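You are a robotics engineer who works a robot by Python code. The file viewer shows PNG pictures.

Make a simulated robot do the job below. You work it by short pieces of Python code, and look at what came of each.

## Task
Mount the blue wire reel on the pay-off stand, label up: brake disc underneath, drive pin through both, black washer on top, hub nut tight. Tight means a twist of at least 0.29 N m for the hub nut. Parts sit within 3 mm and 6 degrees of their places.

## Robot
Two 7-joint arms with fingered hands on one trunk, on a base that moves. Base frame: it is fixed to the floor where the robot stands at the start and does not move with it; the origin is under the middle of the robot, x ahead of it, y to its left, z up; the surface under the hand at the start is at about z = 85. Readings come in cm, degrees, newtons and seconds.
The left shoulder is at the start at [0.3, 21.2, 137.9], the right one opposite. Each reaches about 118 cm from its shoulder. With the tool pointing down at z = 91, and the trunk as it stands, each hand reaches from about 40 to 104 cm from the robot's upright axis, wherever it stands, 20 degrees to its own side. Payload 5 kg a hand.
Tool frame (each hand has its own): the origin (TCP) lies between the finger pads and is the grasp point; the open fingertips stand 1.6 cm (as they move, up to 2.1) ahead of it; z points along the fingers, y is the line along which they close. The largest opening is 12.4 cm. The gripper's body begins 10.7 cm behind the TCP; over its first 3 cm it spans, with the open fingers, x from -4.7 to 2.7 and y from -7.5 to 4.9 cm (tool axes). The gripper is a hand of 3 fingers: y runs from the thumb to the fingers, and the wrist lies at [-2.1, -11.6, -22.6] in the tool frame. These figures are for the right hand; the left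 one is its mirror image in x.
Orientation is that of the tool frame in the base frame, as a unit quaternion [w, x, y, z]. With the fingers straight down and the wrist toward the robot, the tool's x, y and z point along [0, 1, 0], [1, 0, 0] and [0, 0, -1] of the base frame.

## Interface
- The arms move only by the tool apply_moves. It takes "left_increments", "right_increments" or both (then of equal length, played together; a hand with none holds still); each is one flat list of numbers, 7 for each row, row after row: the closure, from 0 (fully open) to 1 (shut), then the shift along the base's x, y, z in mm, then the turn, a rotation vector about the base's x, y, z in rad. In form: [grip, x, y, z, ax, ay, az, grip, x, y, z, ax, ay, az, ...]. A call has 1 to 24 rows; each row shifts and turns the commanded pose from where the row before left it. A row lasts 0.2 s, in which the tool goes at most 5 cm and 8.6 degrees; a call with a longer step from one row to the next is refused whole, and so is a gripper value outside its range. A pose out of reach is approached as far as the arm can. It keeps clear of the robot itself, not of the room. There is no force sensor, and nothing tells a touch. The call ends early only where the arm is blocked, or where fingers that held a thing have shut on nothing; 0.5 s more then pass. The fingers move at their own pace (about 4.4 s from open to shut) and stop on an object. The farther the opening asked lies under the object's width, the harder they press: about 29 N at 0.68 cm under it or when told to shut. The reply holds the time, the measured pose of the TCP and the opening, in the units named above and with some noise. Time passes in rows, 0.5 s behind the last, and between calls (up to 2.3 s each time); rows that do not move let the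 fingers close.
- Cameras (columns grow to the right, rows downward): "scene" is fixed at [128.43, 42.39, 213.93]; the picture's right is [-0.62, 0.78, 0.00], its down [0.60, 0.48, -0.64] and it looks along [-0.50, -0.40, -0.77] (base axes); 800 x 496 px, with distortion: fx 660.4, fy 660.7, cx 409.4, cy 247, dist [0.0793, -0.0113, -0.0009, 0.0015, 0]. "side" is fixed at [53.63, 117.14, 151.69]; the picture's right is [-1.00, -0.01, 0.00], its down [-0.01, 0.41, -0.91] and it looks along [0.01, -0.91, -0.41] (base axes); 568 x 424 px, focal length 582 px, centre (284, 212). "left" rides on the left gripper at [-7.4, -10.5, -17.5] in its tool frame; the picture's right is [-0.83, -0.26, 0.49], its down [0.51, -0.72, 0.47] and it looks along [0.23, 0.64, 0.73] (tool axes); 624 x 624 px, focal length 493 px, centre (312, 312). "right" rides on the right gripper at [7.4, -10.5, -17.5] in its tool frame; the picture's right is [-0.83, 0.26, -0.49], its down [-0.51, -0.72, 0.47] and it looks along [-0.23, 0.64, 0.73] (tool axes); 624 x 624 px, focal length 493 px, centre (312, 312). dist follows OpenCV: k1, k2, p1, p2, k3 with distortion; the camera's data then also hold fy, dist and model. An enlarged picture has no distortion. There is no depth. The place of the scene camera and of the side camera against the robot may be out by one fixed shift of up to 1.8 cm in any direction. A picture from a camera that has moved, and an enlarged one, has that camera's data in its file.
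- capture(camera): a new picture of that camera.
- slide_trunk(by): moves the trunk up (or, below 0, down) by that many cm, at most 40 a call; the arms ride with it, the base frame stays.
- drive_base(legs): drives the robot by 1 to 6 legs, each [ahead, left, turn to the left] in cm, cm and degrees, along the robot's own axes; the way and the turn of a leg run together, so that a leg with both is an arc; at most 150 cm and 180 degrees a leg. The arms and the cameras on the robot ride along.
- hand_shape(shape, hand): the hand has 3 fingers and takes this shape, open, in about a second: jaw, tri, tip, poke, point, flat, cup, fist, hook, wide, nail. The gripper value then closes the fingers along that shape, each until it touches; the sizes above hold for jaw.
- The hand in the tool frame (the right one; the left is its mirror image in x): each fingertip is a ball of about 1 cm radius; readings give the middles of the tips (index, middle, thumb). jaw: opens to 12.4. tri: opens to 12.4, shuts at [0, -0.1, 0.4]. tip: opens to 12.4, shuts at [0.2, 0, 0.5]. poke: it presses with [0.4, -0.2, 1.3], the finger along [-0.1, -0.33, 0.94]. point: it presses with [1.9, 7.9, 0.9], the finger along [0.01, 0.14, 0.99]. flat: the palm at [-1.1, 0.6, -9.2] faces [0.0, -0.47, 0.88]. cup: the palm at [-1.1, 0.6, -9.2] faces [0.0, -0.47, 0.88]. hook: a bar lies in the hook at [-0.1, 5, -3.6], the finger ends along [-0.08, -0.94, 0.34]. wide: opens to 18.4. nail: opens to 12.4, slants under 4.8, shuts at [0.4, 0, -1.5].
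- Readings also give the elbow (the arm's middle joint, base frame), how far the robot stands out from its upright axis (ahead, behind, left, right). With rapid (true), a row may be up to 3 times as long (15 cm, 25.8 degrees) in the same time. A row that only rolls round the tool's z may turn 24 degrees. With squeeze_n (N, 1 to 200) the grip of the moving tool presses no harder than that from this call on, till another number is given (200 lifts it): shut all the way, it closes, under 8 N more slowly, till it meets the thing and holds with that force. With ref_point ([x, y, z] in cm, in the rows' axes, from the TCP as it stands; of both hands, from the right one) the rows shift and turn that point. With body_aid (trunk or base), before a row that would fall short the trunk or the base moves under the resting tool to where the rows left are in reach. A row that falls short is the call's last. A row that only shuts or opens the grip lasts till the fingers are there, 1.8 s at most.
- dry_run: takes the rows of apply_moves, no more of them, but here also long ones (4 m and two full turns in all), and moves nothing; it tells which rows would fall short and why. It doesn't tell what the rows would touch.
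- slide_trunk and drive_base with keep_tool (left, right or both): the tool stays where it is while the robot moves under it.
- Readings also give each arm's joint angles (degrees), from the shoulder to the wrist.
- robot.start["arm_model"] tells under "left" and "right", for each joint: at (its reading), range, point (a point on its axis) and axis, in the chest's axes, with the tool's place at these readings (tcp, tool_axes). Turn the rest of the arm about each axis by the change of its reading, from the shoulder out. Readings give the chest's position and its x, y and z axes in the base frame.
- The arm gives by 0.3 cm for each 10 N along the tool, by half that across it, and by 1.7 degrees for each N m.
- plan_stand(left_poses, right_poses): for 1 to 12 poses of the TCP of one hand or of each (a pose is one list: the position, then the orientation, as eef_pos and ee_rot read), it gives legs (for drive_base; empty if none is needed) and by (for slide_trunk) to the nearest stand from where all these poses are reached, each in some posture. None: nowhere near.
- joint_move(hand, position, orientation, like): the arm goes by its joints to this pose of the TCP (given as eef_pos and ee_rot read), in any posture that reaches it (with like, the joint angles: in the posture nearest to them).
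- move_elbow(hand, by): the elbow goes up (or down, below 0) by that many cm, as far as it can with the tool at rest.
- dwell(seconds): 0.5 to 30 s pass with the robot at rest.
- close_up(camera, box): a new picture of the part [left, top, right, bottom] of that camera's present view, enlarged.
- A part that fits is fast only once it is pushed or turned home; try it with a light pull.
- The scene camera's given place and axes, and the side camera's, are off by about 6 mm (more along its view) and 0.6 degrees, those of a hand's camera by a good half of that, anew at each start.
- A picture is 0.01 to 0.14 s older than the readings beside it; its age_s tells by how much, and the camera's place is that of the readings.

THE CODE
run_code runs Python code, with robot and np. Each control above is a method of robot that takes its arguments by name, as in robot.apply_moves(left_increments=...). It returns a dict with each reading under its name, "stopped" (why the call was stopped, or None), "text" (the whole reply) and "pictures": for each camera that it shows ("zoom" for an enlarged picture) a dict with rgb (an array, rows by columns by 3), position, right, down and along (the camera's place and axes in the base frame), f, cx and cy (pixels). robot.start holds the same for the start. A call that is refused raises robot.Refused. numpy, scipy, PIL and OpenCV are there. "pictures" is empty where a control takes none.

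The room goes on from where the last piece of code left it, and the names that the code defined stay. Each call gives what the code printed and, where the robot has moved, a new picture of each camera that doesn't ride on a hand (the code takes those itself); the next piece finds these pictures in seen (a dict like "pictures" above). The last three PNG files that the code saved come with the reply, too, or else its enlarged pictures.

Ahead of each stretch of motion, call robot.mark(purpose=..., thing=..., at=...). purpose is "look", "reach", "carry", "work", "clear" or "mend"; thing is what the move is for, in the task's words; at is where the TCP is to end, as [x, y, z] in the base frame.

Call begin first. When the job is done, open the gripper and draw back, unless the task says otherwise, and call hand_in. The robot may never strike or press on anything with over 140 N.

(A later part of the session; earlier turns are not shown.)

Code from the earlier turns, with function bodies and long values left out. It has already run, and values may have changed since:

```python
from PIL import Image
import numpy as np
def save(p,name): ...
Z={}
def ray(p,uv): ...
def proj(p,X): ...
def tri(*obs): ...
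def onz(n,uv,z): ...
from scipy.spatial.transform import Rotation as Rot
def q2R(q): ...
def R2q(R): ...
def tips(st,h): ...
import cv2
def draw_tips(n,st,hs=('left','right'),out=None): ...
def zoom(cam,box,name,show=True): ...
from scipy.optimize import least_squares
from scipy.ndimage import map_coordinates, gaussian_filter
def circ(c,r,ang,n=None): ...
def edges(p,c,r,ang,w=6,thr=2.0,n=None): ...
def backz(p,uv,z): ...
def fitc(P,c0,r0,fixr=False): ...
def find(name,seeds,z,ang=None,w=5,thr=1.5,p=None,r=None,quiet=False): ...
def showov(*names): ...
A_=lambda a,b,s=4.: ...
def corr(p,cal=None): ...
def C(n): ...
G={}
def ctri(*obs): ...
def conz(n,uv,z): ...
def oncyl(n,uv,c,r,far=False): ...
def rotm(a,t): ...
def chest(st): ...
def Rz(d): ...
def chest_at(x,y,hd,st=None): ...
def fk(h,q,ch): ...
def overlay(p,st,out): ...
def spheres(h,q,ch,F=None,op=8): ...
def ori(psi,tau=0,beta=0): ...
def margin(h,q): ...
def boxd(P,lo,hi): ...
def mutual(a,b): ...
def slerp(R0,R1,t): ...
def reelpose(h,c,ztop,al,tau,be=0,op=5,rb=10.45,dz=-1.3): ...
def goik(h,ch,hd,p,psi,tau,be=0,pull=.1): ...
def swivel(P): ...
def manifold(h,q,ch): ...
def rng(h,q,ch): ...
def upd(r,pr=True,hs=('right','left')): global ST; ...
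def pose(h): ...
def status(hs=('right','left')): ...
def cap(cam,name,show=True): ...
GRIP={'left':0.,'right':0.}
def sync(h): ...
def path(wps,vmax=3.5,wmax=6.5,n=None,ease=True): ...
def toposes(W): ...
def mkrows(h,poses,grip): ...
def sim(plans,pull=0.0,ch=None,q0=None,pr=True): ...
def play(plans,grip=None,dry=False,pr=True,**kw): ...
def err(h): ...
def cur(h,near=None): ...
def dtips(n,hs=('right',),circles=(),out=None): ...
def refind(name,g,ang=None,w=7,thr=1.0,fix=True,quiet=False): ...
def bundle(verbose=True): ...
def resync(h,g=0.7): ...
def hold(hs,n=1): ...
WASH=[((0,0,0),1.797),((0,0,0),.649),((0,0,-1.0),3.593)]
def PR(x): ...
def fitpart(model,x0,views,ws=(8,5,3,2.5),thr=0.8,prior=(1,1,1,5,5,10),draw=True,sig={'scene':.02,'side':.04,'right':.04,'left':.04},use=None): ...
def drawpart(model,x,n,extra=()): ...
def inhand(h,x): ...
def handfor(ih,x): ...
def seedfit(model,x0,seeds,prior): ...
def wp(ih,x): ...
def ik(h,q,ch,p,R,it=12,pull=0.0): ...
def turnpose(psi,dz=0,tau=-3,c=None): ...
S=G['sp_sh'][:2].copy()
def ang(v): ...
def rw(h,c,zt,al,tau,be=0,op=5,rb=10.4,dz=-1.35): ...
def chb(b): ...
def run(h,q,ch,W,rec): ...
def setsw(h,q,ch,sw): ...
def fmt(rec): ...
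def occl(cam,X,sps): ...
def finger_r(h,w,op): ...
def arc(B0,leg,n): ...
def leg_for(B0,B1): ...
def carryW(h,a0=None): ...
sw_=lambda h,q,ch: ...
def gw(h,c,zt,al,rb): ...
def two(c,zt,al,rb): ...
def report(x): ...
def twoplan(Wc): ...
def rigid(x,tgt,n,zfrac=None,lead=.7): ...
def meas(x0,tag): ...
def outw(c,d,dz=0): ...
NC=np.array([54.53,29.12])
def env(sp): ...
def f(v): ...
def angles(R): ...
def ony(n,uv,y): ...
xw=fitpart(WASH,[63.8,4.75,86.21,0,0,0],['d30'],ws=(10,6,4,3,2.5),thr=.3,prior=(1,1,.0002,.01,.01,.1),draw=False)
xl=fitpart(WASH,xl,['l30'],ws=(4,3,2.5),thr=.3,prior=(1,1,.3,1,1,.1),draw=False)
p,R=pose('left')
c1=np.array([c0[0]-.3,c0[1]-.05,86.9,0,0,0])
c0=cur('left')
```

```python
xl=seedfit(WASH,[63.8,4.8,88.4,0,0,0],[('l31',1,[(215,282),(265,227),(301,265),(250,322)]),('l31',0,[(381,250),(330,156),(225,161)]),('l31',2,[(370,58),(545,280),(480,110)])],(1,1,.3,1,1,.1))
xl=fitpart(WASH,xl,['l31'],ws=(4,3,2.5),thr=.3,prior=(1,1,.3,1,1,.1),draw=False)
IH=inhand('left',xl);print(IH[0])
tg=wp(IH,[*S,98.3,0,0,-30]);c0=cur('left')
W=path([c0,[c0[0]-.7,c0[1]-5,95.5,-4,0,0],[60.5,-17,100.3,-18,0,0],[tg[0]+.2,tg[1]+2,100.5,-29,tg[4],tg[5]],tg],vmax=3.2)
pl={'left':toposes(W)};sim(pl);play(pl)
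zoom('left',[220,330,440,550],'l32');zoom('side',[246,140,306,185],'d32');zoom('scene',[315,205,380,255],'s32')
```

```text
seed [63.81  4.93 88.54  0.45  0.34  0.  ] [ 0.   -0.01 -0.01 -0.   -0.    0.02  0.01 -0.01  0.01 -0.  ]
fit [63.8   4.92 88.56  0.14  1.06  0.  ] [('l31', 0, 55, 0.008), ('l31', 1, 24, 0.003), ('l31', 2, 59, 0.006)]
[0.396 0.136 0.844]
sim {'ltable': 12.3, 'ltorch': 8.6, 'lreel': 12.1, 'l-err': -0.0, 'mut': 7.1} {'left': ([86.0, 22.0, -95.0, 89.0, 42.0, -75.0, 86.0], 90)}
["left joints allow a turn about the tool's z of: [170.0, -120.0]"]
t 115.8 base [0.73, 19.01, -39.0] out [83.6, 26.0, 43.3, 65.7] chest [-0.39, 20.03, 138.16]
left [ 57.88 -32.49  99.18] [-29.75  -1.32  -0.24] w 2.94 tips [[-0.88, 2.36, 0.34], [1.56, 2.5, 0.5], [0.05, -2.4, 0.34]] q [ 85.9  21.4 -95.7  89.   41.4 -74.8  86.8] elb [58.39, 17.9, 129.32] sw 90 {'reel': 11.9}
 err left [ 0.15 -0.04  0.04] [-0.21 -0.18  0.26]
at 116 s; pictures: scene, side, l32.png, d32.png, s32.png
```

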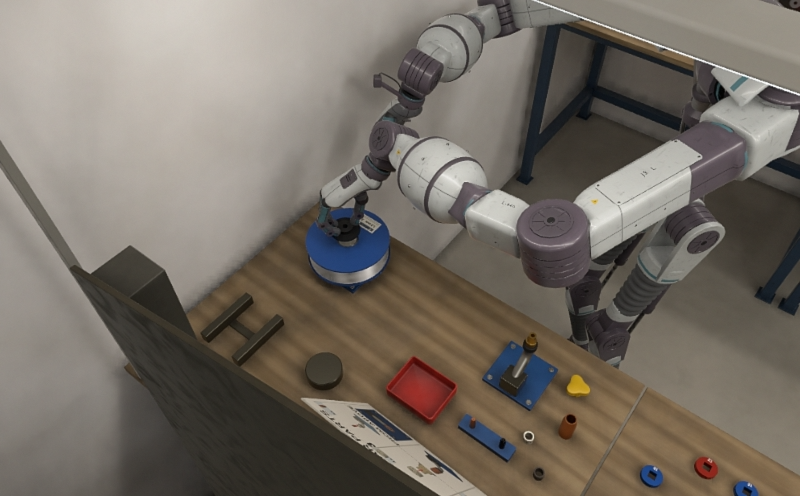

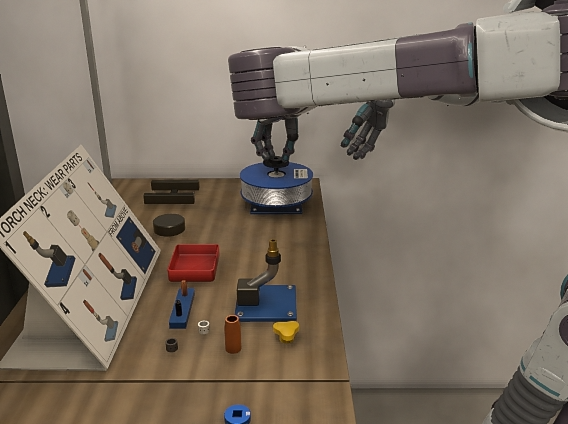

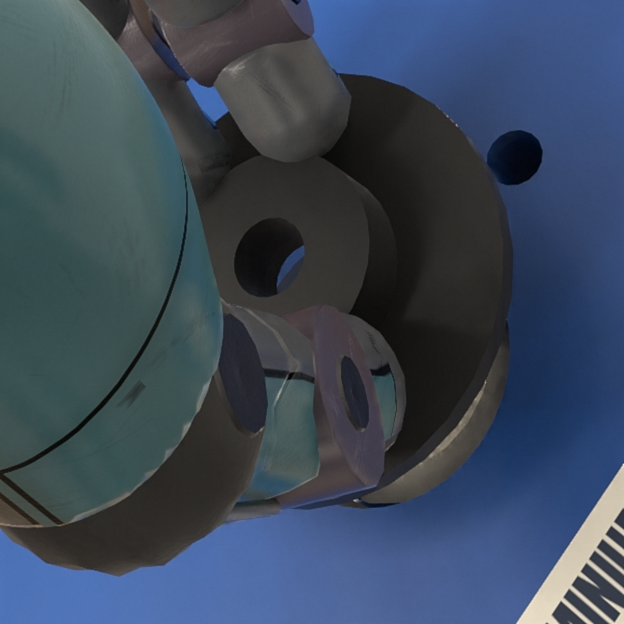

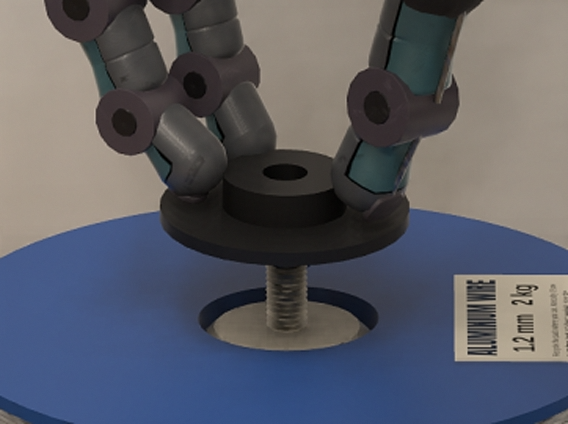

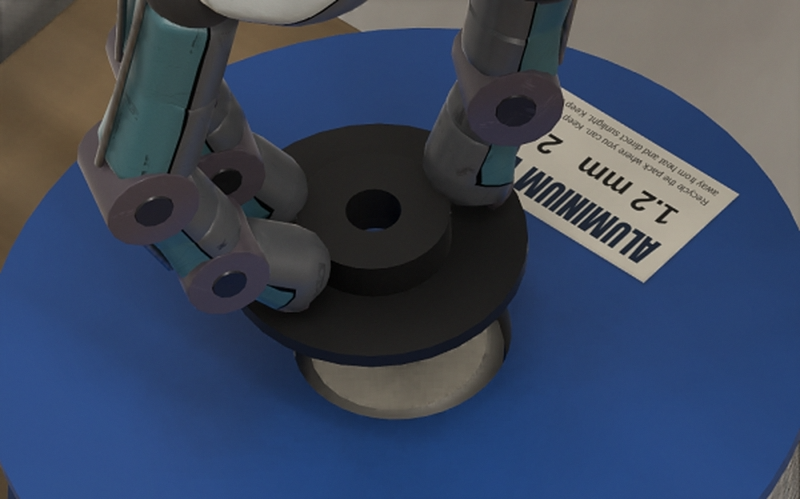

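```python
x0=ctri(('d32',(285,172)),('s32',(373,210)))[0];print(x0,G['stud'],S)
xw=fitpart(WASH,[*x0,0,0,0],['s32','d32'],ws=(4,3,2.5),thr=.3,draw=False)
print('bottom',xw[:3]+PR(xw)@[0,0,-1.4])
SS=(S+G['stud'][:2])/2
IH=inhand('left',xw)
if np.linalg.norm(xw[:2]-SS)<.8 and np.hypot(*xw[3:5])<6:
    W=path([cur('left'),wp(IH,[*SS,97.8,0,0,0])],n=3)
    play({'left':toposes(W)})
    zoom('side',[246,140,306,185],'d33',False);zoom('scene',[315,205,380,255],'s33',False)
    xw=fitpart(WASH,[*SS,97.8,0,0,0],['s33','d33'],ws=(7,5,4,3,2.5),thr=.3)
    if np.linalg.norm(xw[:2]-SS)<.2:
        IH=inhand('left',xw)
        W=path([cur('left'),wp(IH,[*SS,97.65,0,0,0]),wp(IH,[*SS,96.6,0,0,0])],n=5)
        play({'left':toposes(W)})
        zoom('side',[246,140,306,185],'d33',False);zoom('scene',[315,205,380,255],'s33',False)
        xw=fitpart(WASH,[*SS,96.6,0,0,0],['s33','d33'],ws=(7,5,4,3,2.5),thr=.3)
        zoom('left',[220,330,440,550],'l33')
```

```text
[ 58.1  -32.49  98.2 ] [ 58.074 -32.176  96.179] [ 58.062 -32.187]
fit [ 58.1  -32.47  98.2   -2.29  -0.96   0.  ] [('s32', 0, 63, 0.006), ('s32', 1, 21, 0.001), ('s32', 2, 72, 0.006), ('d32', 0, 66, 0.007), ('d32', 1, 24, 0.005), ('d32', 2, 67, 0.012)]
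bottom [ 58.127 -32.526  96.801]
["left joints allow a turn about the tool's z of: [160.0, -130.0]"]
t 116.8 base [0.73, 19.01, -39.0] out [83.5, 26.0, 42.8, 65.6] chest [-0.37, 20.07, 138.16]
left [ 57.68 -32.26  98.84] [-30.01   0.96   1.08] w 2.94 tips [[-0.88, 2.36, 0.34], [1.56, 2.5, 0.5], [0.05, -2.4, 0.34]] q [ 86.1  20.7 -95.4  87.6  44.1 -75.7  84.5] elb [58.13, 17.72, 129.49] sw 90 {'reel': 11.8}
 err left [-0.03 -0.06  0.09] [-0.22  0.18  0.02]
fit [ 57.91 -32.16  97.92  -0.08   0.21   0.  ] [('s33', 0, 61, 0.006), ('s33', 1, 22, 0.005), ('s33', 2, 71, 0.005), ('d33', 0, 62, 0.007), ('d33', 1, 24, 0.005), ('d33', 2, 62, 0.007)]
["left joints allow a turn about the tool's z of: [160.0, -120.0]"]
t 118.1 base [0.73, 19.01, -39.0] out [83.6, 26.0, 42.5, 65.6] chest [-0.38, 20.05, 138.16]
left [ 57.84 -32.28  97.4 ] [-30.01   0.89   1.44] w 2.94 tips [[-0.88, 2.36, 0.34], [1.56, 2.5, 0.5], [0.05, -2.4, 0.34]] q [ 85.1  20.4 -95.8  86.8  43.  -75.2  84.5] elb [57.48, 17.16, 128.87] sw 90 {'reel': 10.3}
 err left [-0.03 -0.05 -0.03] [-0.03  0.15  0.01]
fit [ 58.07 -32.14  96.56   0.26  -0.11   0.  ] [('s33', 0, 66, 0.006), ('s33', 1, 22, 0.006), ('s33', 2, 69, 0.005), ('d33', 0, 65, 0.009), ('d33', 1, 20, 0.006), ('d33', 2, 66, 0.011)]
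at 118 s; pictures: scene, side, s33.png, d33.png, l33.png
```

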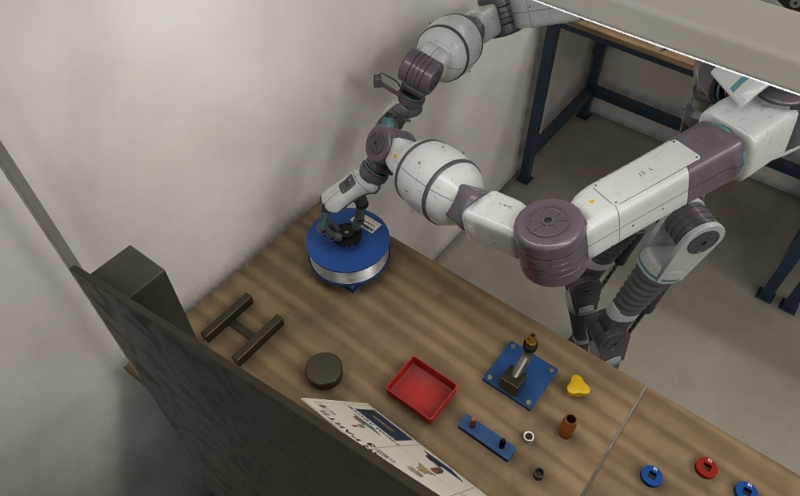

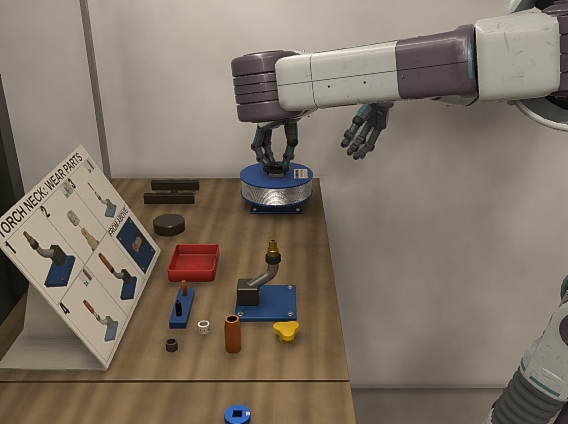

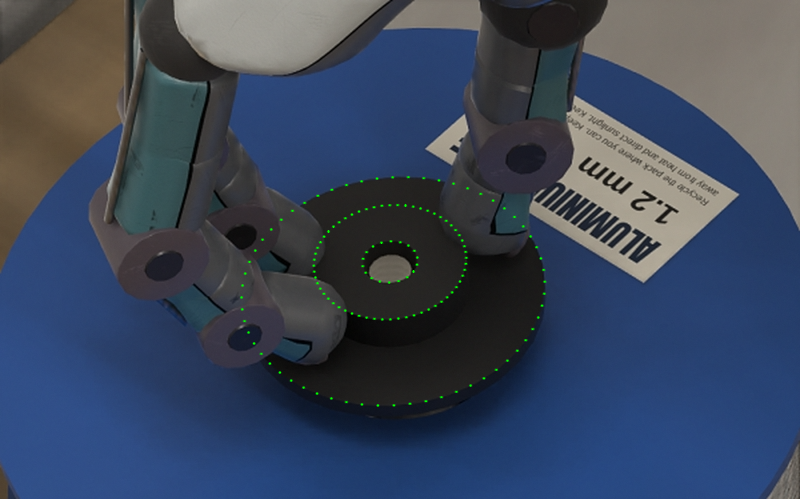

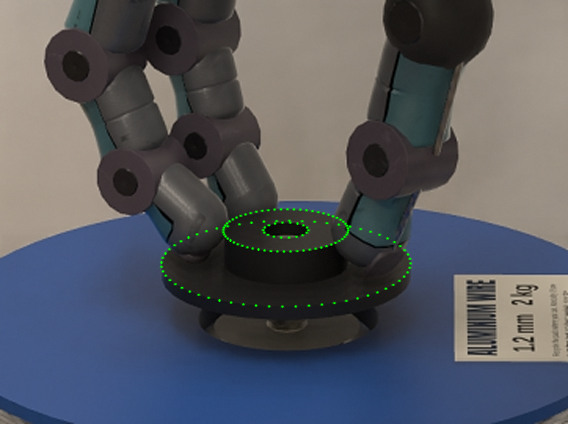

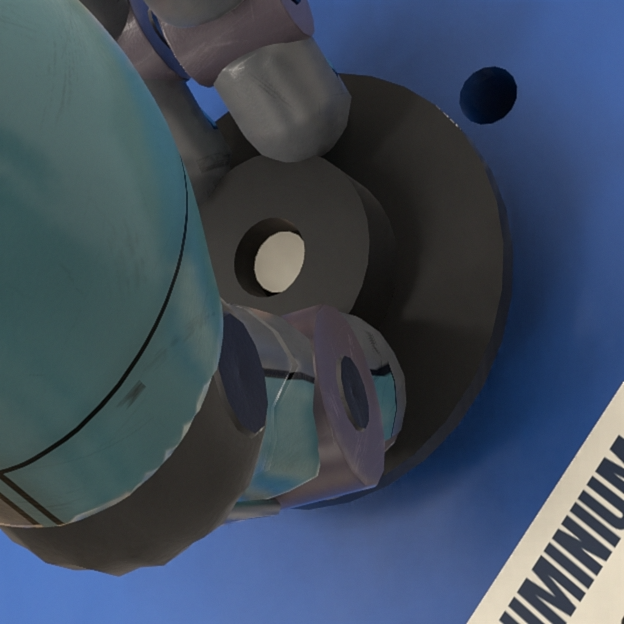

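```python
c0=cur('left')
play({'left':toposes([c0-[0,0,d,0,0,0] for d in(.4,.9,1.2,1.33)])},pr=False)
zoom('side',[246,140,306,185],'d34',False);zoom('scene',[315,205,380,255],'s34',False)
xw=fitpart(WASH,[*SS,95.3,0,0,0],['s34','d34'],ws=(7,5,4,3,2.5),thr=.3,draw=False)
if xw[2]<95.45:
    robot.mark(purpose='clear',thing='black washer',at=[float(c0[0]),float(c0[1]),101.])
    play(hold(['left'],1),grip=1-4.6/12.4)
from scipy.ndimage import distance_transform_edt as edt
def ysd(n):
    if 'ysd' not in Z[n]:
        im=gaussian_filter(Z[n]['rgb'].astype(float),(.8,.8,0));r,g,b=im[...,0],im[...,1],im[...,2]
        m=((r-b)/(r+5)>.62)&(g/(r+1)>.62)&(r>30)
        Z[n]['ymask']=m;Z[n]['ysd']=gaussian_filter(np.where(m,-edt(m)+.5,edt(~m)-.5),1)
    return Z[n]['ysd']
NS=np.array([2.3,.45,0.,.15,1.0,1.3,2.57])
def nutsil(p,x,ns=None):
    ns=NS if ns is None else ns
    th=np.radians(A_(0,360,4.));R=PR(x);out=[]
    def ol(th,z): r=ns[0]+ns[1]*np.cos(3*th)+ns[2]*np.cos(6*th);return x[:3]+np.c_[r*np.cos(th),r*np.sin(th),0*th+z]@R.T
    P=ol(th,-.5);T=ol(th+1e-3,-.5)-P;N=np.cross(T,R[:,2]);front=((p['position']-P)*N).sum(1)>0
    K=np.where(front[:,None],ol(th,-ns[4]),ol(th,-ns[3]))
    v=R.T@(p['position']-x[:3]);a=np.arctan2(v[1],v[0])+np.radians(A_(-60,61,6.))
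    B=x[:3]+np.c_[ns[5]*np.cos(a),ns[5]*np.sin(a),0*a-ns[6]]@R.T
    return proj(p,np.r_[K,B] if p['cam']=='side' else K)
def fitnut(x0,views,prior=(1,1,1,4,4,20),shape=False,draw=True,fs=(.15,.05,.025)):
    global NS
    x0=np.array(x0,float);P={n:C(n) for n in views};v=np.r_[x0,NS] if shape else x0.copy()
    def f(v):
        R=[]
        for n in views:
            p=P[n];uv=nutsil(p,v[:6],v[6:] if shape else None)-.5
            R.append(map_coordinates(ysd(n),[uv[:,1],uv[:,0]],order=1,mode='nearest')*((v[:3]-p['position'])@p['along'])/p['f'])
        R.append((v[:6]-x0)/np.array(prior)*.01)
        if shape: R.append([(v[9]-.15),(v[2]-v[12]-84.8)*.3])
        return np.concatenate(R)
    for s_ in fs: s=least_squares(f,v,loss='cauchy',f_scale=s_,x_scale=np.r_[1,1,1,20,20,20,np.ones(len(v)-6)],diff_step=None);v=s.x
    if shape: NS=v[6:];print('shape',NS)
    print('nut',v[:6].round(2),'inliers',int((np.abs(s.fun)<.04).sum()),'of',len(s.fun))
    if draw:
        for n in views:
            im=P[n]['rgb'].copy()
            for uv in nutsil(P[n],v[:6])-.5: cv2.circle(im,(int(uv[0]*16),int(uv[1]*16)),12,(0,255,0),-1,cv2.LINE_AA,4)
            Image.fromarray(im).save(n+'.png')
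    return v[:6]
zoom('scene',[555,365,605,405],'s_nut2',False);zoom('side',[260,310,315,350],'d_nut2',False)
xn=fitnut([*NC,87.37,0,0,-23],['s_nut2','d_nut2'],prior=(1,1,1,.01,.01,20),shape=True)
```

```text
["left joints allow a turn about the tool's z of: [160.0, -120.0]"]
fit [ 58.05 -32.12  95.3   -0.13   0.09   0.  ] [('s34', 0, 54, 0.006), ('s34', 1, 15, 0.018), ('s34', 2, 70, 0.006), ('d34', 0, 65, 0.007), ('d34', 1, 16, 0.007), ('d34', 2, 61, 0.007)]
["left joints allow a turn about the tool's z of: [160.0, -120.0]"]
t 120.9 base [0.73, 19.01, -39.0] out [84.1, 26.0, 42.5, 65.7] chest [-0.34, 20.01, 138.11]
left [ 57.73 -32.29  96.05] [-30.01   0.89   1.44] w 4.61 tips [[-0.88, 3.37, 0.55], [1.52, 3.25, 0.42], [0.11, -3.46, 0.43]] q [ 85.   20.2 -96.8  86.4  42.5 -74.3  85.3] elb [58.0, 17.1, 127.89] sw 91 {'reel': 9.1}
 err left [-0.14 -0.06 -0.05] [-0.03  0.15  0.01]
shape [2.134 0.441 0.002 0.15  1.161 1.305 2.751]
nut [ 54.54  29.1   87.51  -0.    -0.   -22.18] inliers 174 of 209
at 121 s; pictures: scene, side, s_nut2.png, d_nut2.png
```

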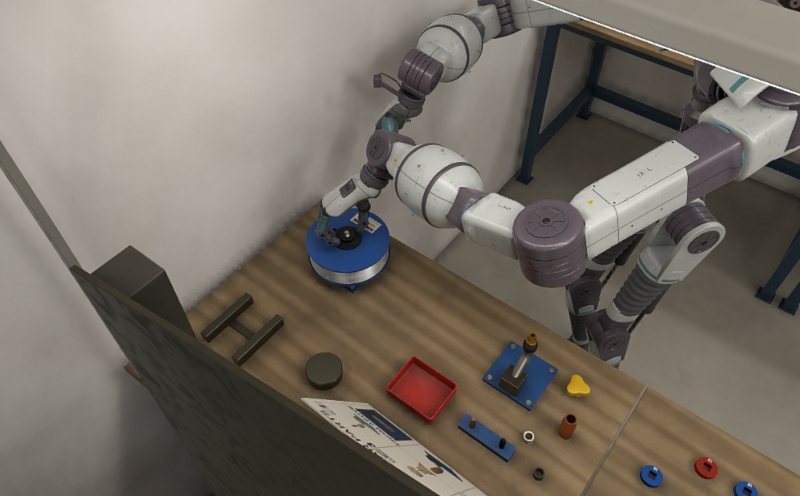

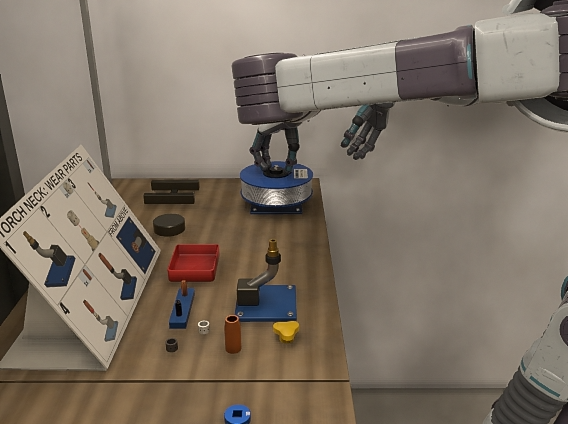

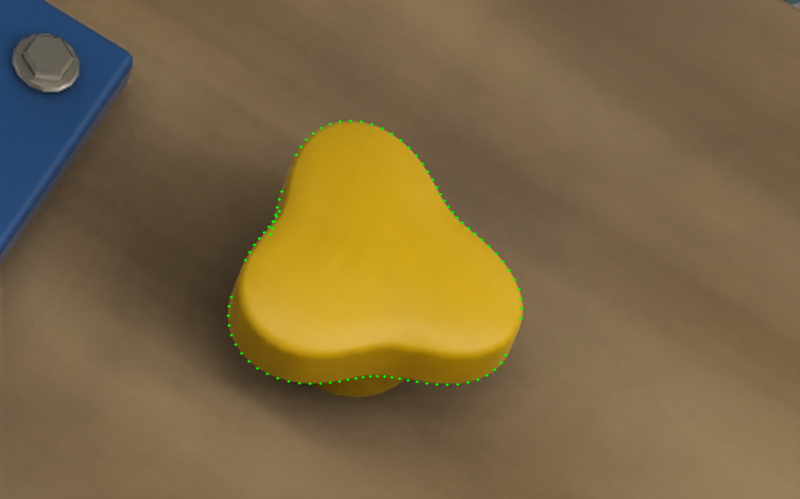

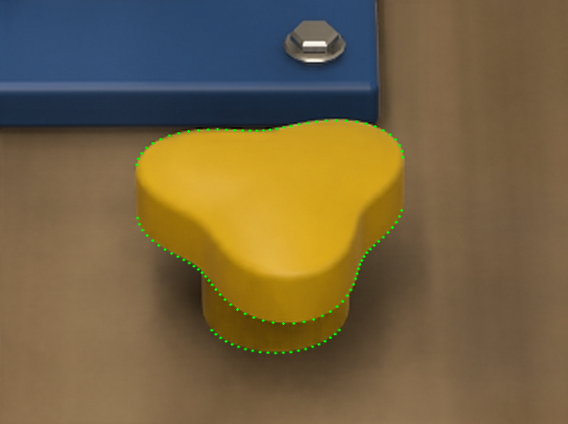

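```python
def nutgrip(x,psi,dz=0,tau=0):
    R=ori(psi,tau);return np.r_[np.array([x[0],x[1],x[2]-.25+dz])-R@[.25,-.25,0],psi,tau,0]
PN=xn[5]-120;g=nutgrip(xn,PN);c0=cur('left')
robot.mark(purpose='reach',thing='hub nut',at=g[:3].tolist())
W=path([c0,c0+[0,0,3.5,0,0,0],[56.5,-15,104,-60,0,0],[54,18,105,-125,0,0],[g[0],g[1]-1,101.5,PN+3,0,0],nutgrip(xn,PN,3.2)],vmax=4.1,wmax=7.3)
pl={'left':toposes(W)};q=sim(pl);sim({'left':toposes([g])},q0=q);r=play(pl,dry=True);print(len(W))
if 'every row' in r['text']:
    play(pl,grip=np.where(np.arange(len(W))>2,1-5.6/12.4,GRIP['left']))
    zoom('left',[200,310,480,590],'l35',False);zoom('side',[250,295,325,351],'d35',False);zoom('scene',[545,350,615,405],'s35',False)
    xn2=fitnut(xn,['d35','s35'],prior=(1,1,.05,.01,.01,20));xl=fitnut(xn,['l35'],prior=(1,1,.05,.01,.01,20))
```

```text
sim {'ltable': 12.5, 'ltorch': 4.7, 'lreel': 10.5, 'lnozzle': 3.9, 'l-err': -0.0, 'mut': 6.7} {'left': ([86.0, 87.0, -113.0, 114.0, 118.0, -56.0, -96.0], 110)}
sim {'ltable': 9.3, 'ltorch': 4.6, 'lnozzle': 3.8, 'l-err': -0.0} {'left': ([84.0, 85.0, -114.0, 112.0, 119.0, -53.0, -98.0], 113)}
every row is in reach
left fingertips at the last pose, as now bent (base frame): [[50.9, 27.7, 89.9], [52.4, 25.9, 89.9], [56.9, 31.1, 90.0]]
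24
Traceback (most recent call last):
  File "code77", line 9, in <module>
    play(pl,grip=np.where(np.arange(len(W))>2,1-5.6/12.4,GRIP['left']))
    ~~~~^^^^^^^^^^^^^^^^^^^^^^^^^^^^^^^^^^^^^^^^^^^^^^^^^^^^^^^^^^^^^^^
  File "code19", line 43, in play
    r=robot.apply_moves(**{h+'_increments':sum(rows[h][a:b],[]) for h in plans},**kw)
Refused: row 7 steps farther than a row can; nothing moved
at 121 s; pictures: scene, side
```

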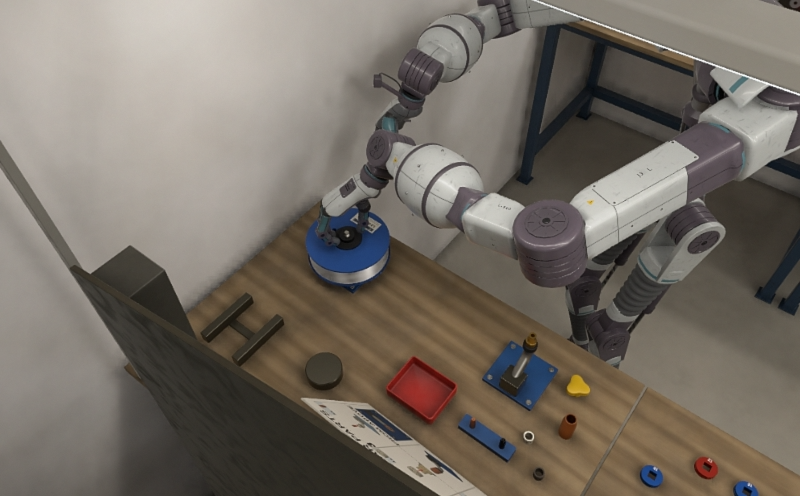

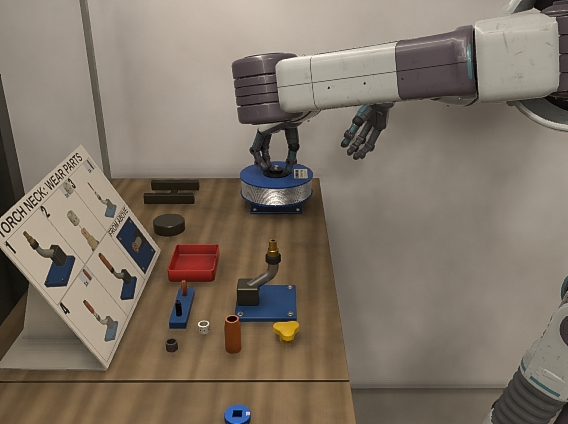

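```python
def okpath(wps,vmax=4,wmax=7):
    W=path(wps,vmax,wmax)
    while True:
        d=np.diff(np.r_[[wps[0]],W],axis=0)
        if np.linalg.norm(d[:,:3],axis=1).max()<4.8 and np.linalg.norm(d[:,3:6],axis=1).max()<8.3: return W
        W=path(wps,vmax,wmax,n=len(W)+1)
W=okpath([c0,c0+[0,0,3.5,0,0,0],[56.5,-15,104.5,-60,0,0],[54,18,105.5,-125,0,0],[g[0],g[1]-1,101.5,PN+3,0,0],nutgrip(xn,PN,3.2)])
pl={'left':toposes(W)};print(len(W))
play(pl,grip=np.where(np.arange(len(W))>2,1-5.6/12.4,GRIP['left']))
zoom('left',[200,310,480,590],'l35',False);zoom('side',[250,295,325,351],'d35',False);zoom('scene',[545,350,615,405],'s35',False)
xn2=fitnut(xn,['d35','s35'],prior=(1,1,.05,.01,.01,20));xl=fitnut(xn,['l35'],prior=(1,1,.05,.01,.01,20))
```

```text
27
["left joints allow a turn about the tool's z of: [180.0, -150.0]"]
["left joints allow a turn about the tool's z of: [130.0, -50.0]"]
t 128.5 base [0.73, 19.01, -39.0] out [66.6, 26.0, 76.6, 65.6] chest [-0.36, 20.04, 138.14]
left [54.05 28.98 90.51] [-142.06    0.36    0.21] w 5.43 tips [[-0.89, 3.86, 0.51], [1.49, 3.8, 0.53], [-0.01, -3.87, 0.46]] q [  78.    87.6 -104.2  114.6  117.2  -56.4  -95.1] elb [48.04, 68.91, 135.32] sw 110 {'torch': 4.7, 'nozzle': 4.9}
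 err left [-0.14 -0.16  0.05] [ 0.05 -0.41  0.13]
nut [ 54.54  29.1   87.5    0.    -0.   -22.36] inliers 125 of 207
nut [ 54.5   29.41  87.51  -0.    -0.   -22.07] inliers 68 of 96
at 129 s; pictures: scene, side, d35.png, s35.png, l35.png
```

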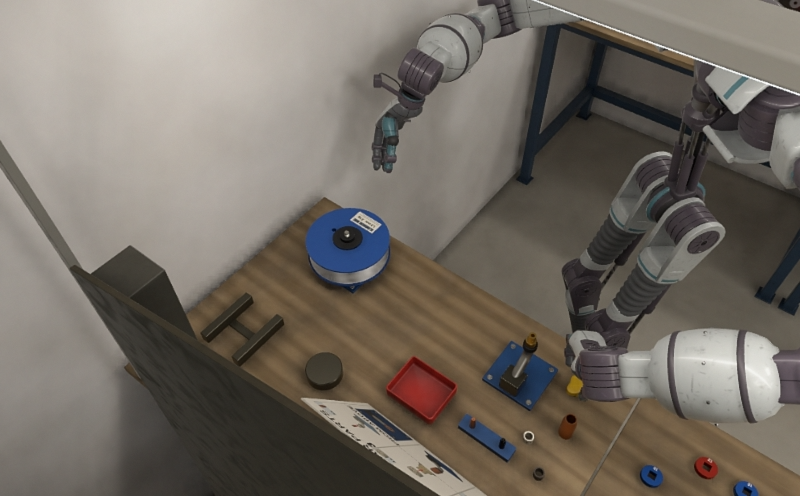

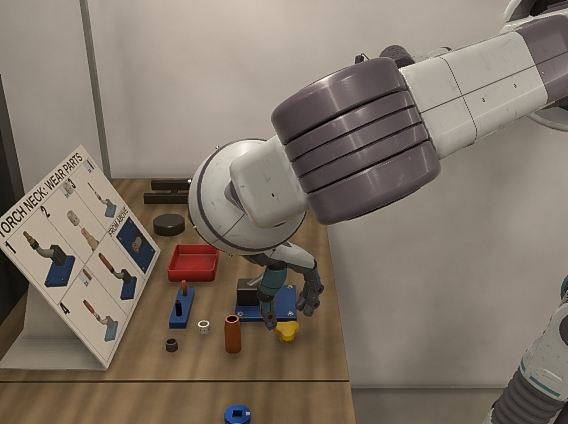

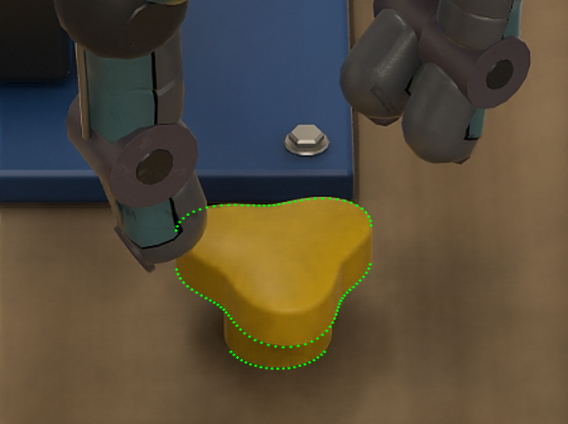

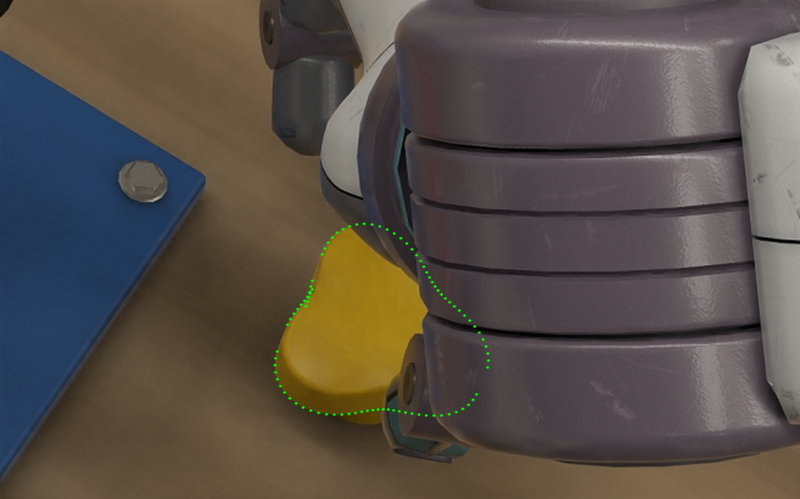

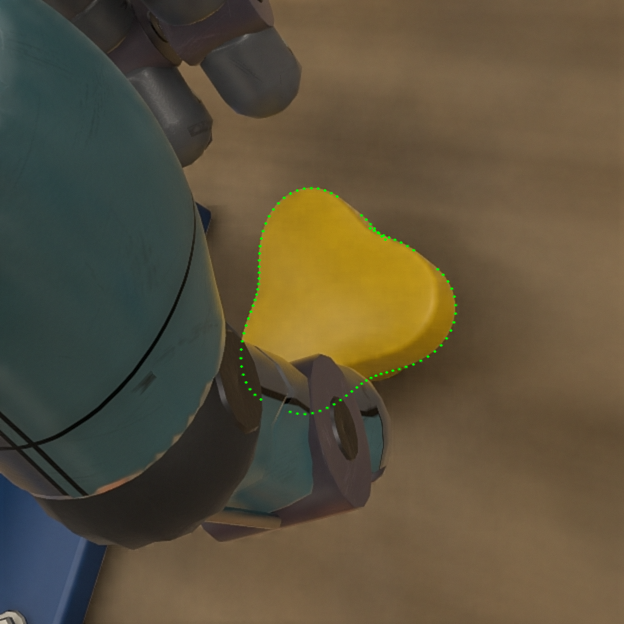

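```python
c0=cur('left');c1=c0+[.1,.28,-3.25,0,0,0]
play({'left':toposes(path([c0,c1],n=5))})
zoom('left',[200,310,480,590],'l36',False)
xl=fitnut(xl,['l36'],prior=(1,1,.05,.01,.01,20),draw=False);p,R=pose('left');rel=R.T@(xl[:3]-p);print('nut in tool',rel)
if abs(rel[0]-.25)<.3 and abs(rel[1]+.25)<.45:
    play(hold(['left'],1),grip=1.0,squeeze_n=14)
zoom('left',[200,310,480,590],'l36',False);zoom('side',[250,300,325,356],'d36',False)
xl=fitnut(xl,['l36'],prior=(1,1,.05,1,1,20));p,R=pose('left');print('nut in tool',R.T@(xl[:3]-p));xd=fitnut(xn,['d36'],prior=(1,1,.01,2,2,20))
```

```text
["left joints allow a turn about the tool's z of: [130.0, -50.0]"]
t 130.0 base [0.73, 19.01, -39.0] out [66.7, 26.0, 76.4, 65.6] chest [-0.38, 20.04, 138.14]
left [54.29 29.51 87.29] [-142.06    0.36    0.21] w 5.43 tips [[-0.89, 3.86, 0.51], [1.49, 3.8, 0.53], [-0.01, -3.87, 0.46]] q [  75.2   85.6 -105.2  112.   117.6  -53.6  -97.8] elb [49.43, 68.16, 134.59] sw 113 {'table': 9.1, 'torch': 4.9, 'nozzle': 4.8}
 err left [0.   0.09 0.08] [ 0.05 -0.41  0.13]
nut [ 54.25  28.54  85.66  -0.    -0.   -22.79] inliers 35 of 96
nut in tool [0.735 0.639 1.63 ]
nut [ 54.99  29.51  86.75  15.14  46.16 -24.39] inliers 62 of 96
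nut in tool [ 0.425 -0.55   0.543]
nut [ 54.58  27.6   86.03 -13.2    1.58 -25.86] inliers 64 of 117
at 130 s; pictures: scene, side, l36.png, d36.png
```

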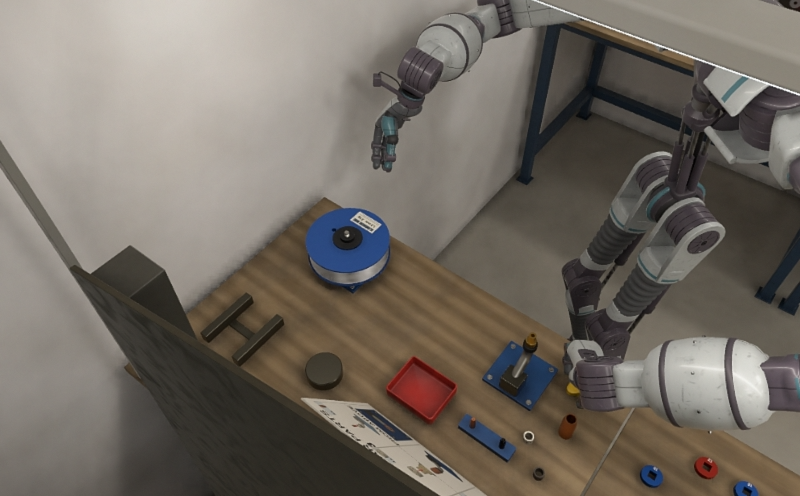

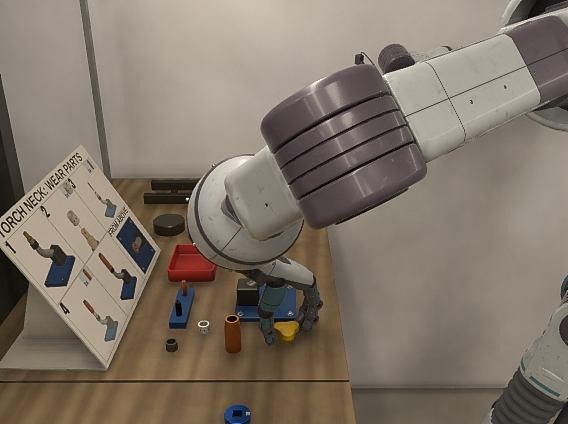

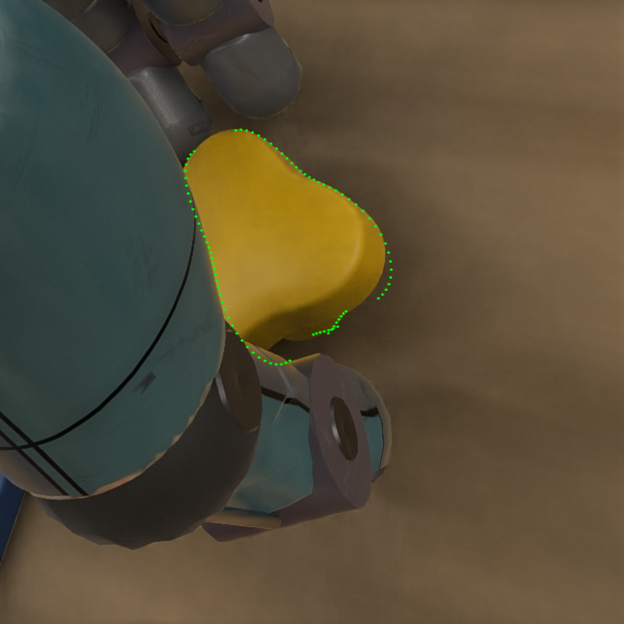

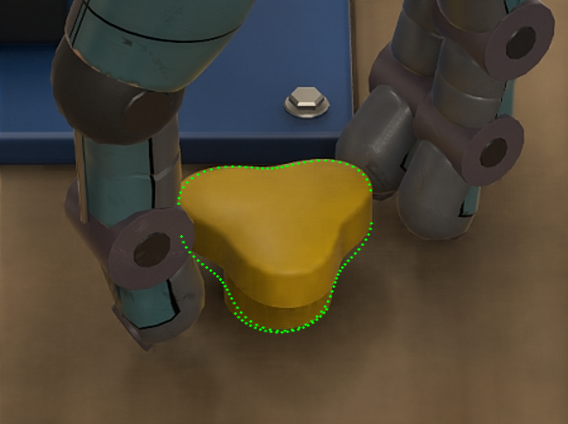

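```python
def fitnut(x0,views,prior=(1,1,1,4,4,20),draw=True,fs=(.12,.06,.035),yaws=(0,),quiet=False):
    x0=np.array(x0,float);P={n:C(n) for n in views};sc=np.array([1,1,1,20,20,20.])
    def raw(v):
        R=[]
        for n in views:
            p=P[n];uv=nutsil(p,v)-.5
            R.append(map_coordinates(ysd(n),[uv[:,1],uv[:,0]],order=1,mode='nearest')*((v[:3]-p['position'])@p['along'])/p['f'])
        return np.concatenate(R)
    best=None
    for dy in yaws:
        xs=x0+[0,0,0,0,0,dy];u=np.ones(6)
        for s_ in fs:
            def f(u):
                v=xs+(u-1)*sc;r=raw(v);return np.r_[r/np.sqrt(r*r+s_*s_),(v-xs)/np.array(prior)]
            s=least_squares(f,u,diff_step=1e-3,x_scale=.05,max_nfev=40);u=s.x
        if best is None or s.cost<best[0]: best=(s.cost,xs+(u-1)*sc)
    v=best[1];r=raw(v)
    if not quiet: print('nut',views,v.round(2),'inliers',int((np.abs(r)<.04).sum()),'of',len(r))
    if draw:
        for n in views:
            im=P[n]['rgb'].copy()
            for uv in nutsil(P[n],v)-.5: cv2.circle(im,(int(uv[0]*16),int(uv[1]*16)),12,(0,255,0),-1,cv2.LINE_AA,4)
            Image.fromarray(im).save(n+'.png')
    return v
xl=fitnut([54.5,29.4,87.5,0,0,-22],['l36'],prior=(1,1,.02,.01,.01,20),draw=False);p,R=pose('left');rel=R.T@(xl[:3]-p);print('nut in tool',rel)
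if abs(rel[0]-.25)<.3 and abs(rel[1]+.25)<.45:
    play(hold(['left'],1),grip=1.0,squeeze_n=14)
zoom('left',[200,310,480,590],'l36',False);zoom('side',[250,300,325,356],'d36',False)
xl=fitnut(xl,['l36'],prior=(1,1,.02,1,1,20));p,R=pose('left');print('nut in tool',R.T@(xl[:3]-p));xd=fitnut(xn,['d36'],prior=(1,1,.01,1,1,20))
```

```text
nut ['l36'] [ 54.71  29.46  87.5    0.    -0.   -21.91] inliers 44 of 90
nut in tool [ 0.296 -0.297 -0.204]
["left joints allow a turn about the tool's z of: [130.0, -50.0]"]
t 131.5 base [0.73, 19.01, -39.0] out [66.7, 26.0, 76.4, 65.6] chest [-0.37, 20.04, 138.14]
left [54.3  29.51 87.29] [-142.06    0.36    0.21] w 4.0 tips [[-0.8, 2.97, 0.55], [1.63, 3.03, 0.53], [0.01, -2.98, 0.27]] q [  75.2   85.6 -105.2  112.   117.6  -53.6  -97.8] elb [49.47, 68.06, 134.36] sw 113 {'table': 9.1, 'torch': 4.9, 'nozzle': 5.2}
 err left [0.01 0.09 0.08] [ 0.05 -0.41  0.13]
nut ['l36'] [ 54.42  29.14  87.49   0.85  -0.58 -22.94] inliers 40 of 90
nut in tool [ 0.368  0.136 -0.204]
nut ['d36'] [ 54.25  28.79  87.51   1.41  -0.87 -22.97] inliers 74 of 111
at 131 s; pictures: scene, side, l36.png, d36.png
```

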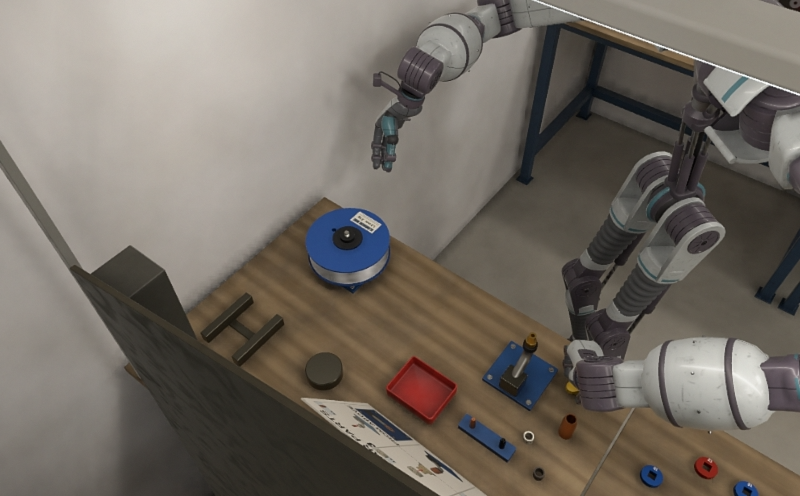

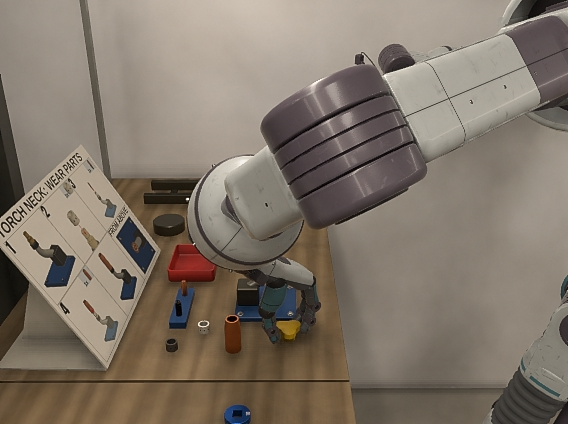

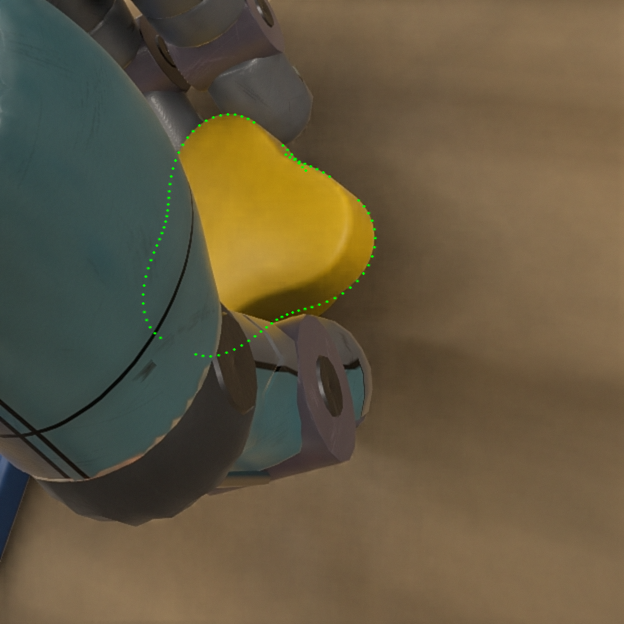

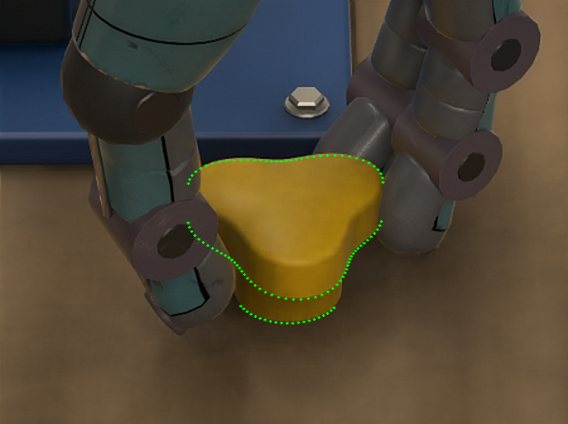

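```python
robot.mark(purpose='carry',thing='hub nut',at=[float(SS[0]),float(SS[1]),98.6])
IHN=(np.array([.37,.14,-.2]),ori(0).T@Rz(-.8))
tg=wp(IHN,[*SS,99.7,0,0,-.8]);c0=cur('left');print(tg)
W=okpath([c0,c0+[0,0,5,0,0,0],[54.3,28.5,103,-136,0,0],[54.5,17,106.5,-115,0,0],[57.3,-22,105,-22,0,0],[tg[0],tg[1]+.6,102,-3,0,0],tg])
pl={'left':toposes(W)};print(len(W));sim(pl);r=play(pl,dry=True)
if 'every row' in r['text']:
    play(pl)
    zoom('left',[200,310,480,590],'l37',False);zoom('side',[246,138,306,183],'d37',False);zoom('scene',[315,200,380,250],'s37',False)
    x=fitnut([*SS,99.7,0,0,-.8],['d37','s37'],fs=(.25,.12,.06,.035));xl=fitnut(x,['l37'],prior=(1,1,.05,2,2,20));p,R=pose('left');print('nut in tool',R.T@(xl[:3]-p))
    print('bottom',x[:3]+PR(x)@[0,0,-2.72],SS)
```

```text
[ 57.928 -32.552  99.5    -0.      0.      0.   ]
33
sim {'lwall': 12.8, 'ltable': 10.2, 'ltorch': 4.9, 'lreel': 12.5, 'lnozzle': 3.7, 'l-err': -0.0, 'mut': 5.9} {'left': ([82.0, 14.0, -89.0, 81.0, 41.0, -96.0, 106.0], 83)}
every row is in reach
left fingertips at the last pose, as now bent (base frame): [[60.9, -33.4, 98.9], [60.9, -31.0, 98.9], [54.9, -32.6, 99.1]]
["left joints allow a turn about the tool's z of: [200.0, -140.0]"]
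["left joints allow a turn about the tool's z of: [190.0, -100.0]"]
t 139.9 base [0.73, 19.01, -39.0] out [82.9, 26.0, 37.1, 65.6] chest [-0.35, 20.05, 138.09]
left [ 57.95 -32.71  99.19] [-0.16 -0.16 -0.65] w 3.95 tips [[-0.89, 2.94, 0.46], [1.5, 2.87, 0.36], [0.01, -2.98, 0.27]] q [ 81.4  14.2 -88.3  81.1  40.  -95.8 105.7] elb [55.28, 13.15, 126.02] sw 82 {}
 err left [ 0.02 -0.16 -0.31] [-0.65 -0.16 -0.16]
nut ['d37', 's37'] [ 58.02 -32.64  99.64   3.78  -0.49  -2.26] inliers 84 of 201
nut ['l37'] [ 58.06 -32.64  99.63   2.87   0.39  -1.19] inliers 44 of 90
nut in tool [ 0.07   0.115 -0.445]
bottom [ 58.04  -32.464  96.929] [ 58.068 -32.182]
at 140 s; pictures: scene, side, d37.png, s37.png, l37.png
```

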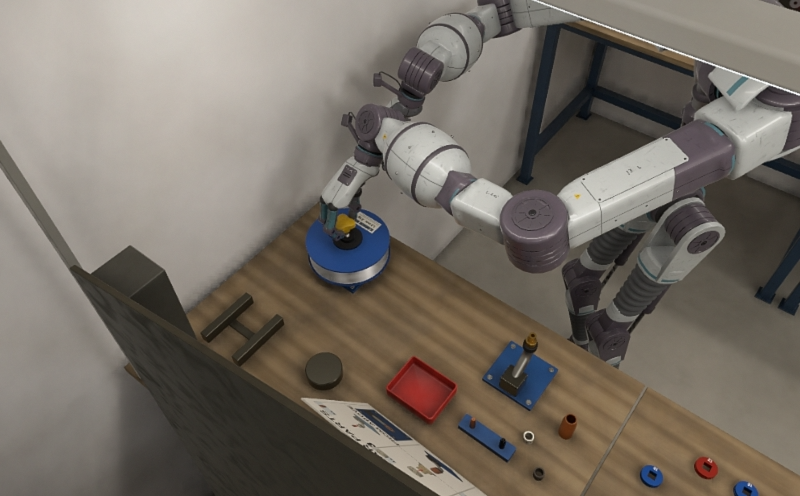

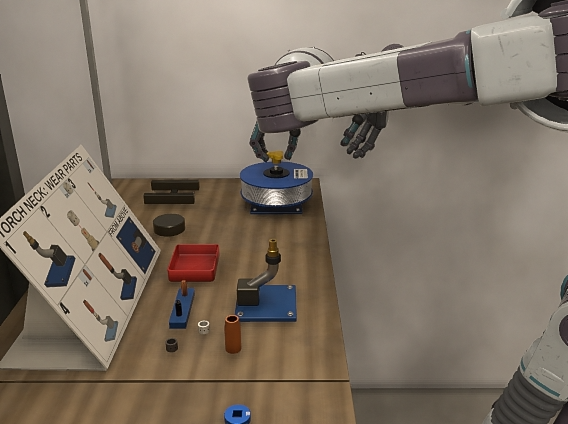

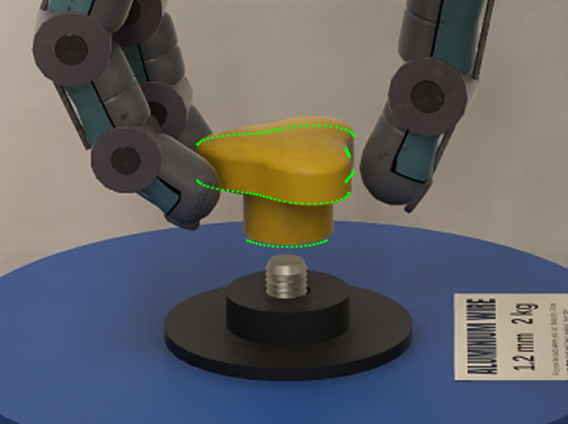

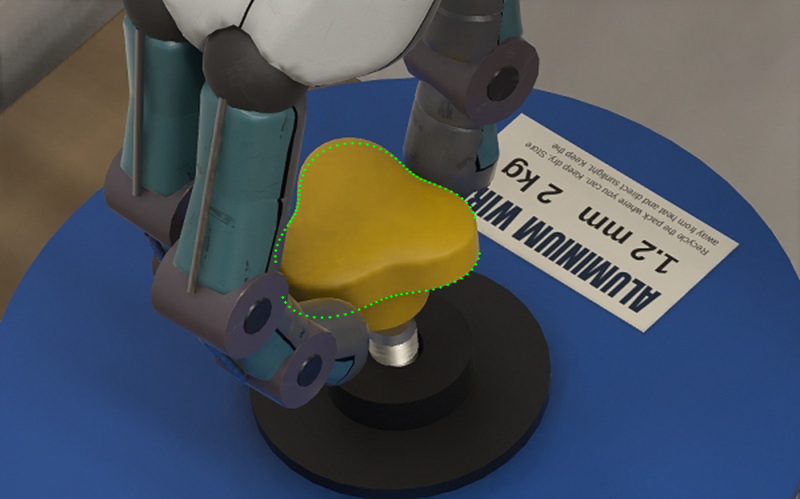

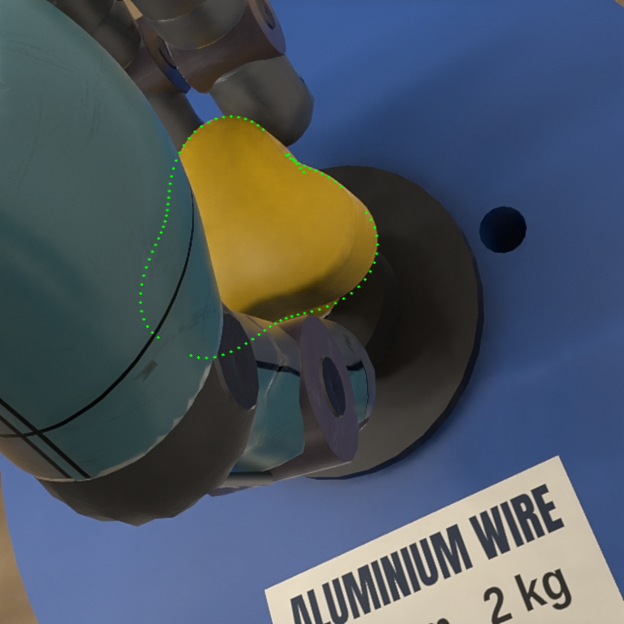

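```python
def ysd(n):
    if 'ysd2' not in Z[n]:
        im=gaussian_filter(Z[n]['rgb'].astype(float),(.8,.8,0));r,g,b=im[...,0],im[...,1],im[...,2];Y=(r+g)/2-b
        m=(Y>42)|((Y>22)&((r-b)/(r+5)>.55))
        Z[n]['ymask']=m;Z[n]['ysd2']=gaussian_filter(np.where(m,-edt(m)+.5,edt(~m)-.5),1)
    return Z[n]['ysd2']
x=fitnut(x,['d37','s37']);xl=fitnut(x,['l37'],prior=(1,1,.05,3,3,20));p,R=pose('left');print('nut in tool',R.T@(xl[:3]-p))
print('bottom',x[:3]+PR(x)@[0,0,-2.72],SS)
xw=fitpart(WASH,[*SS,95.3,0,0,0],['s37','d37'],ws=(4,3,2.5),thr=.3,draw=False)
```

```text
nut ['d37', 's37'] [ 58.04 -32.55  99.76  -0.91  -1.02   0.12] inliers 130 of 201
nut ['l37'] [ 57.99 -32.67  99.75  -0.16   0.17  -0.46] inliers 43 of 90
nut in tool [ 0.032  0.041 -0.564]
bottom [ 58.085 -32.597  97.046] [ 58.068 -32.182]
fit [ 58.03 -32.1   95.3   -0.01   0.05   0.  ] [('s37', 0, 65, 0.006), ('s37', 1, 18, 0.006), ('s37', 2, 66, 0.006), ('d37', 0, 74, 0.002), ('d37', 1, 16, 0.008), ('d37', 2, 75, 0.006)]
at 140 s; pictures: d37.png, s37.png, l37.png
```

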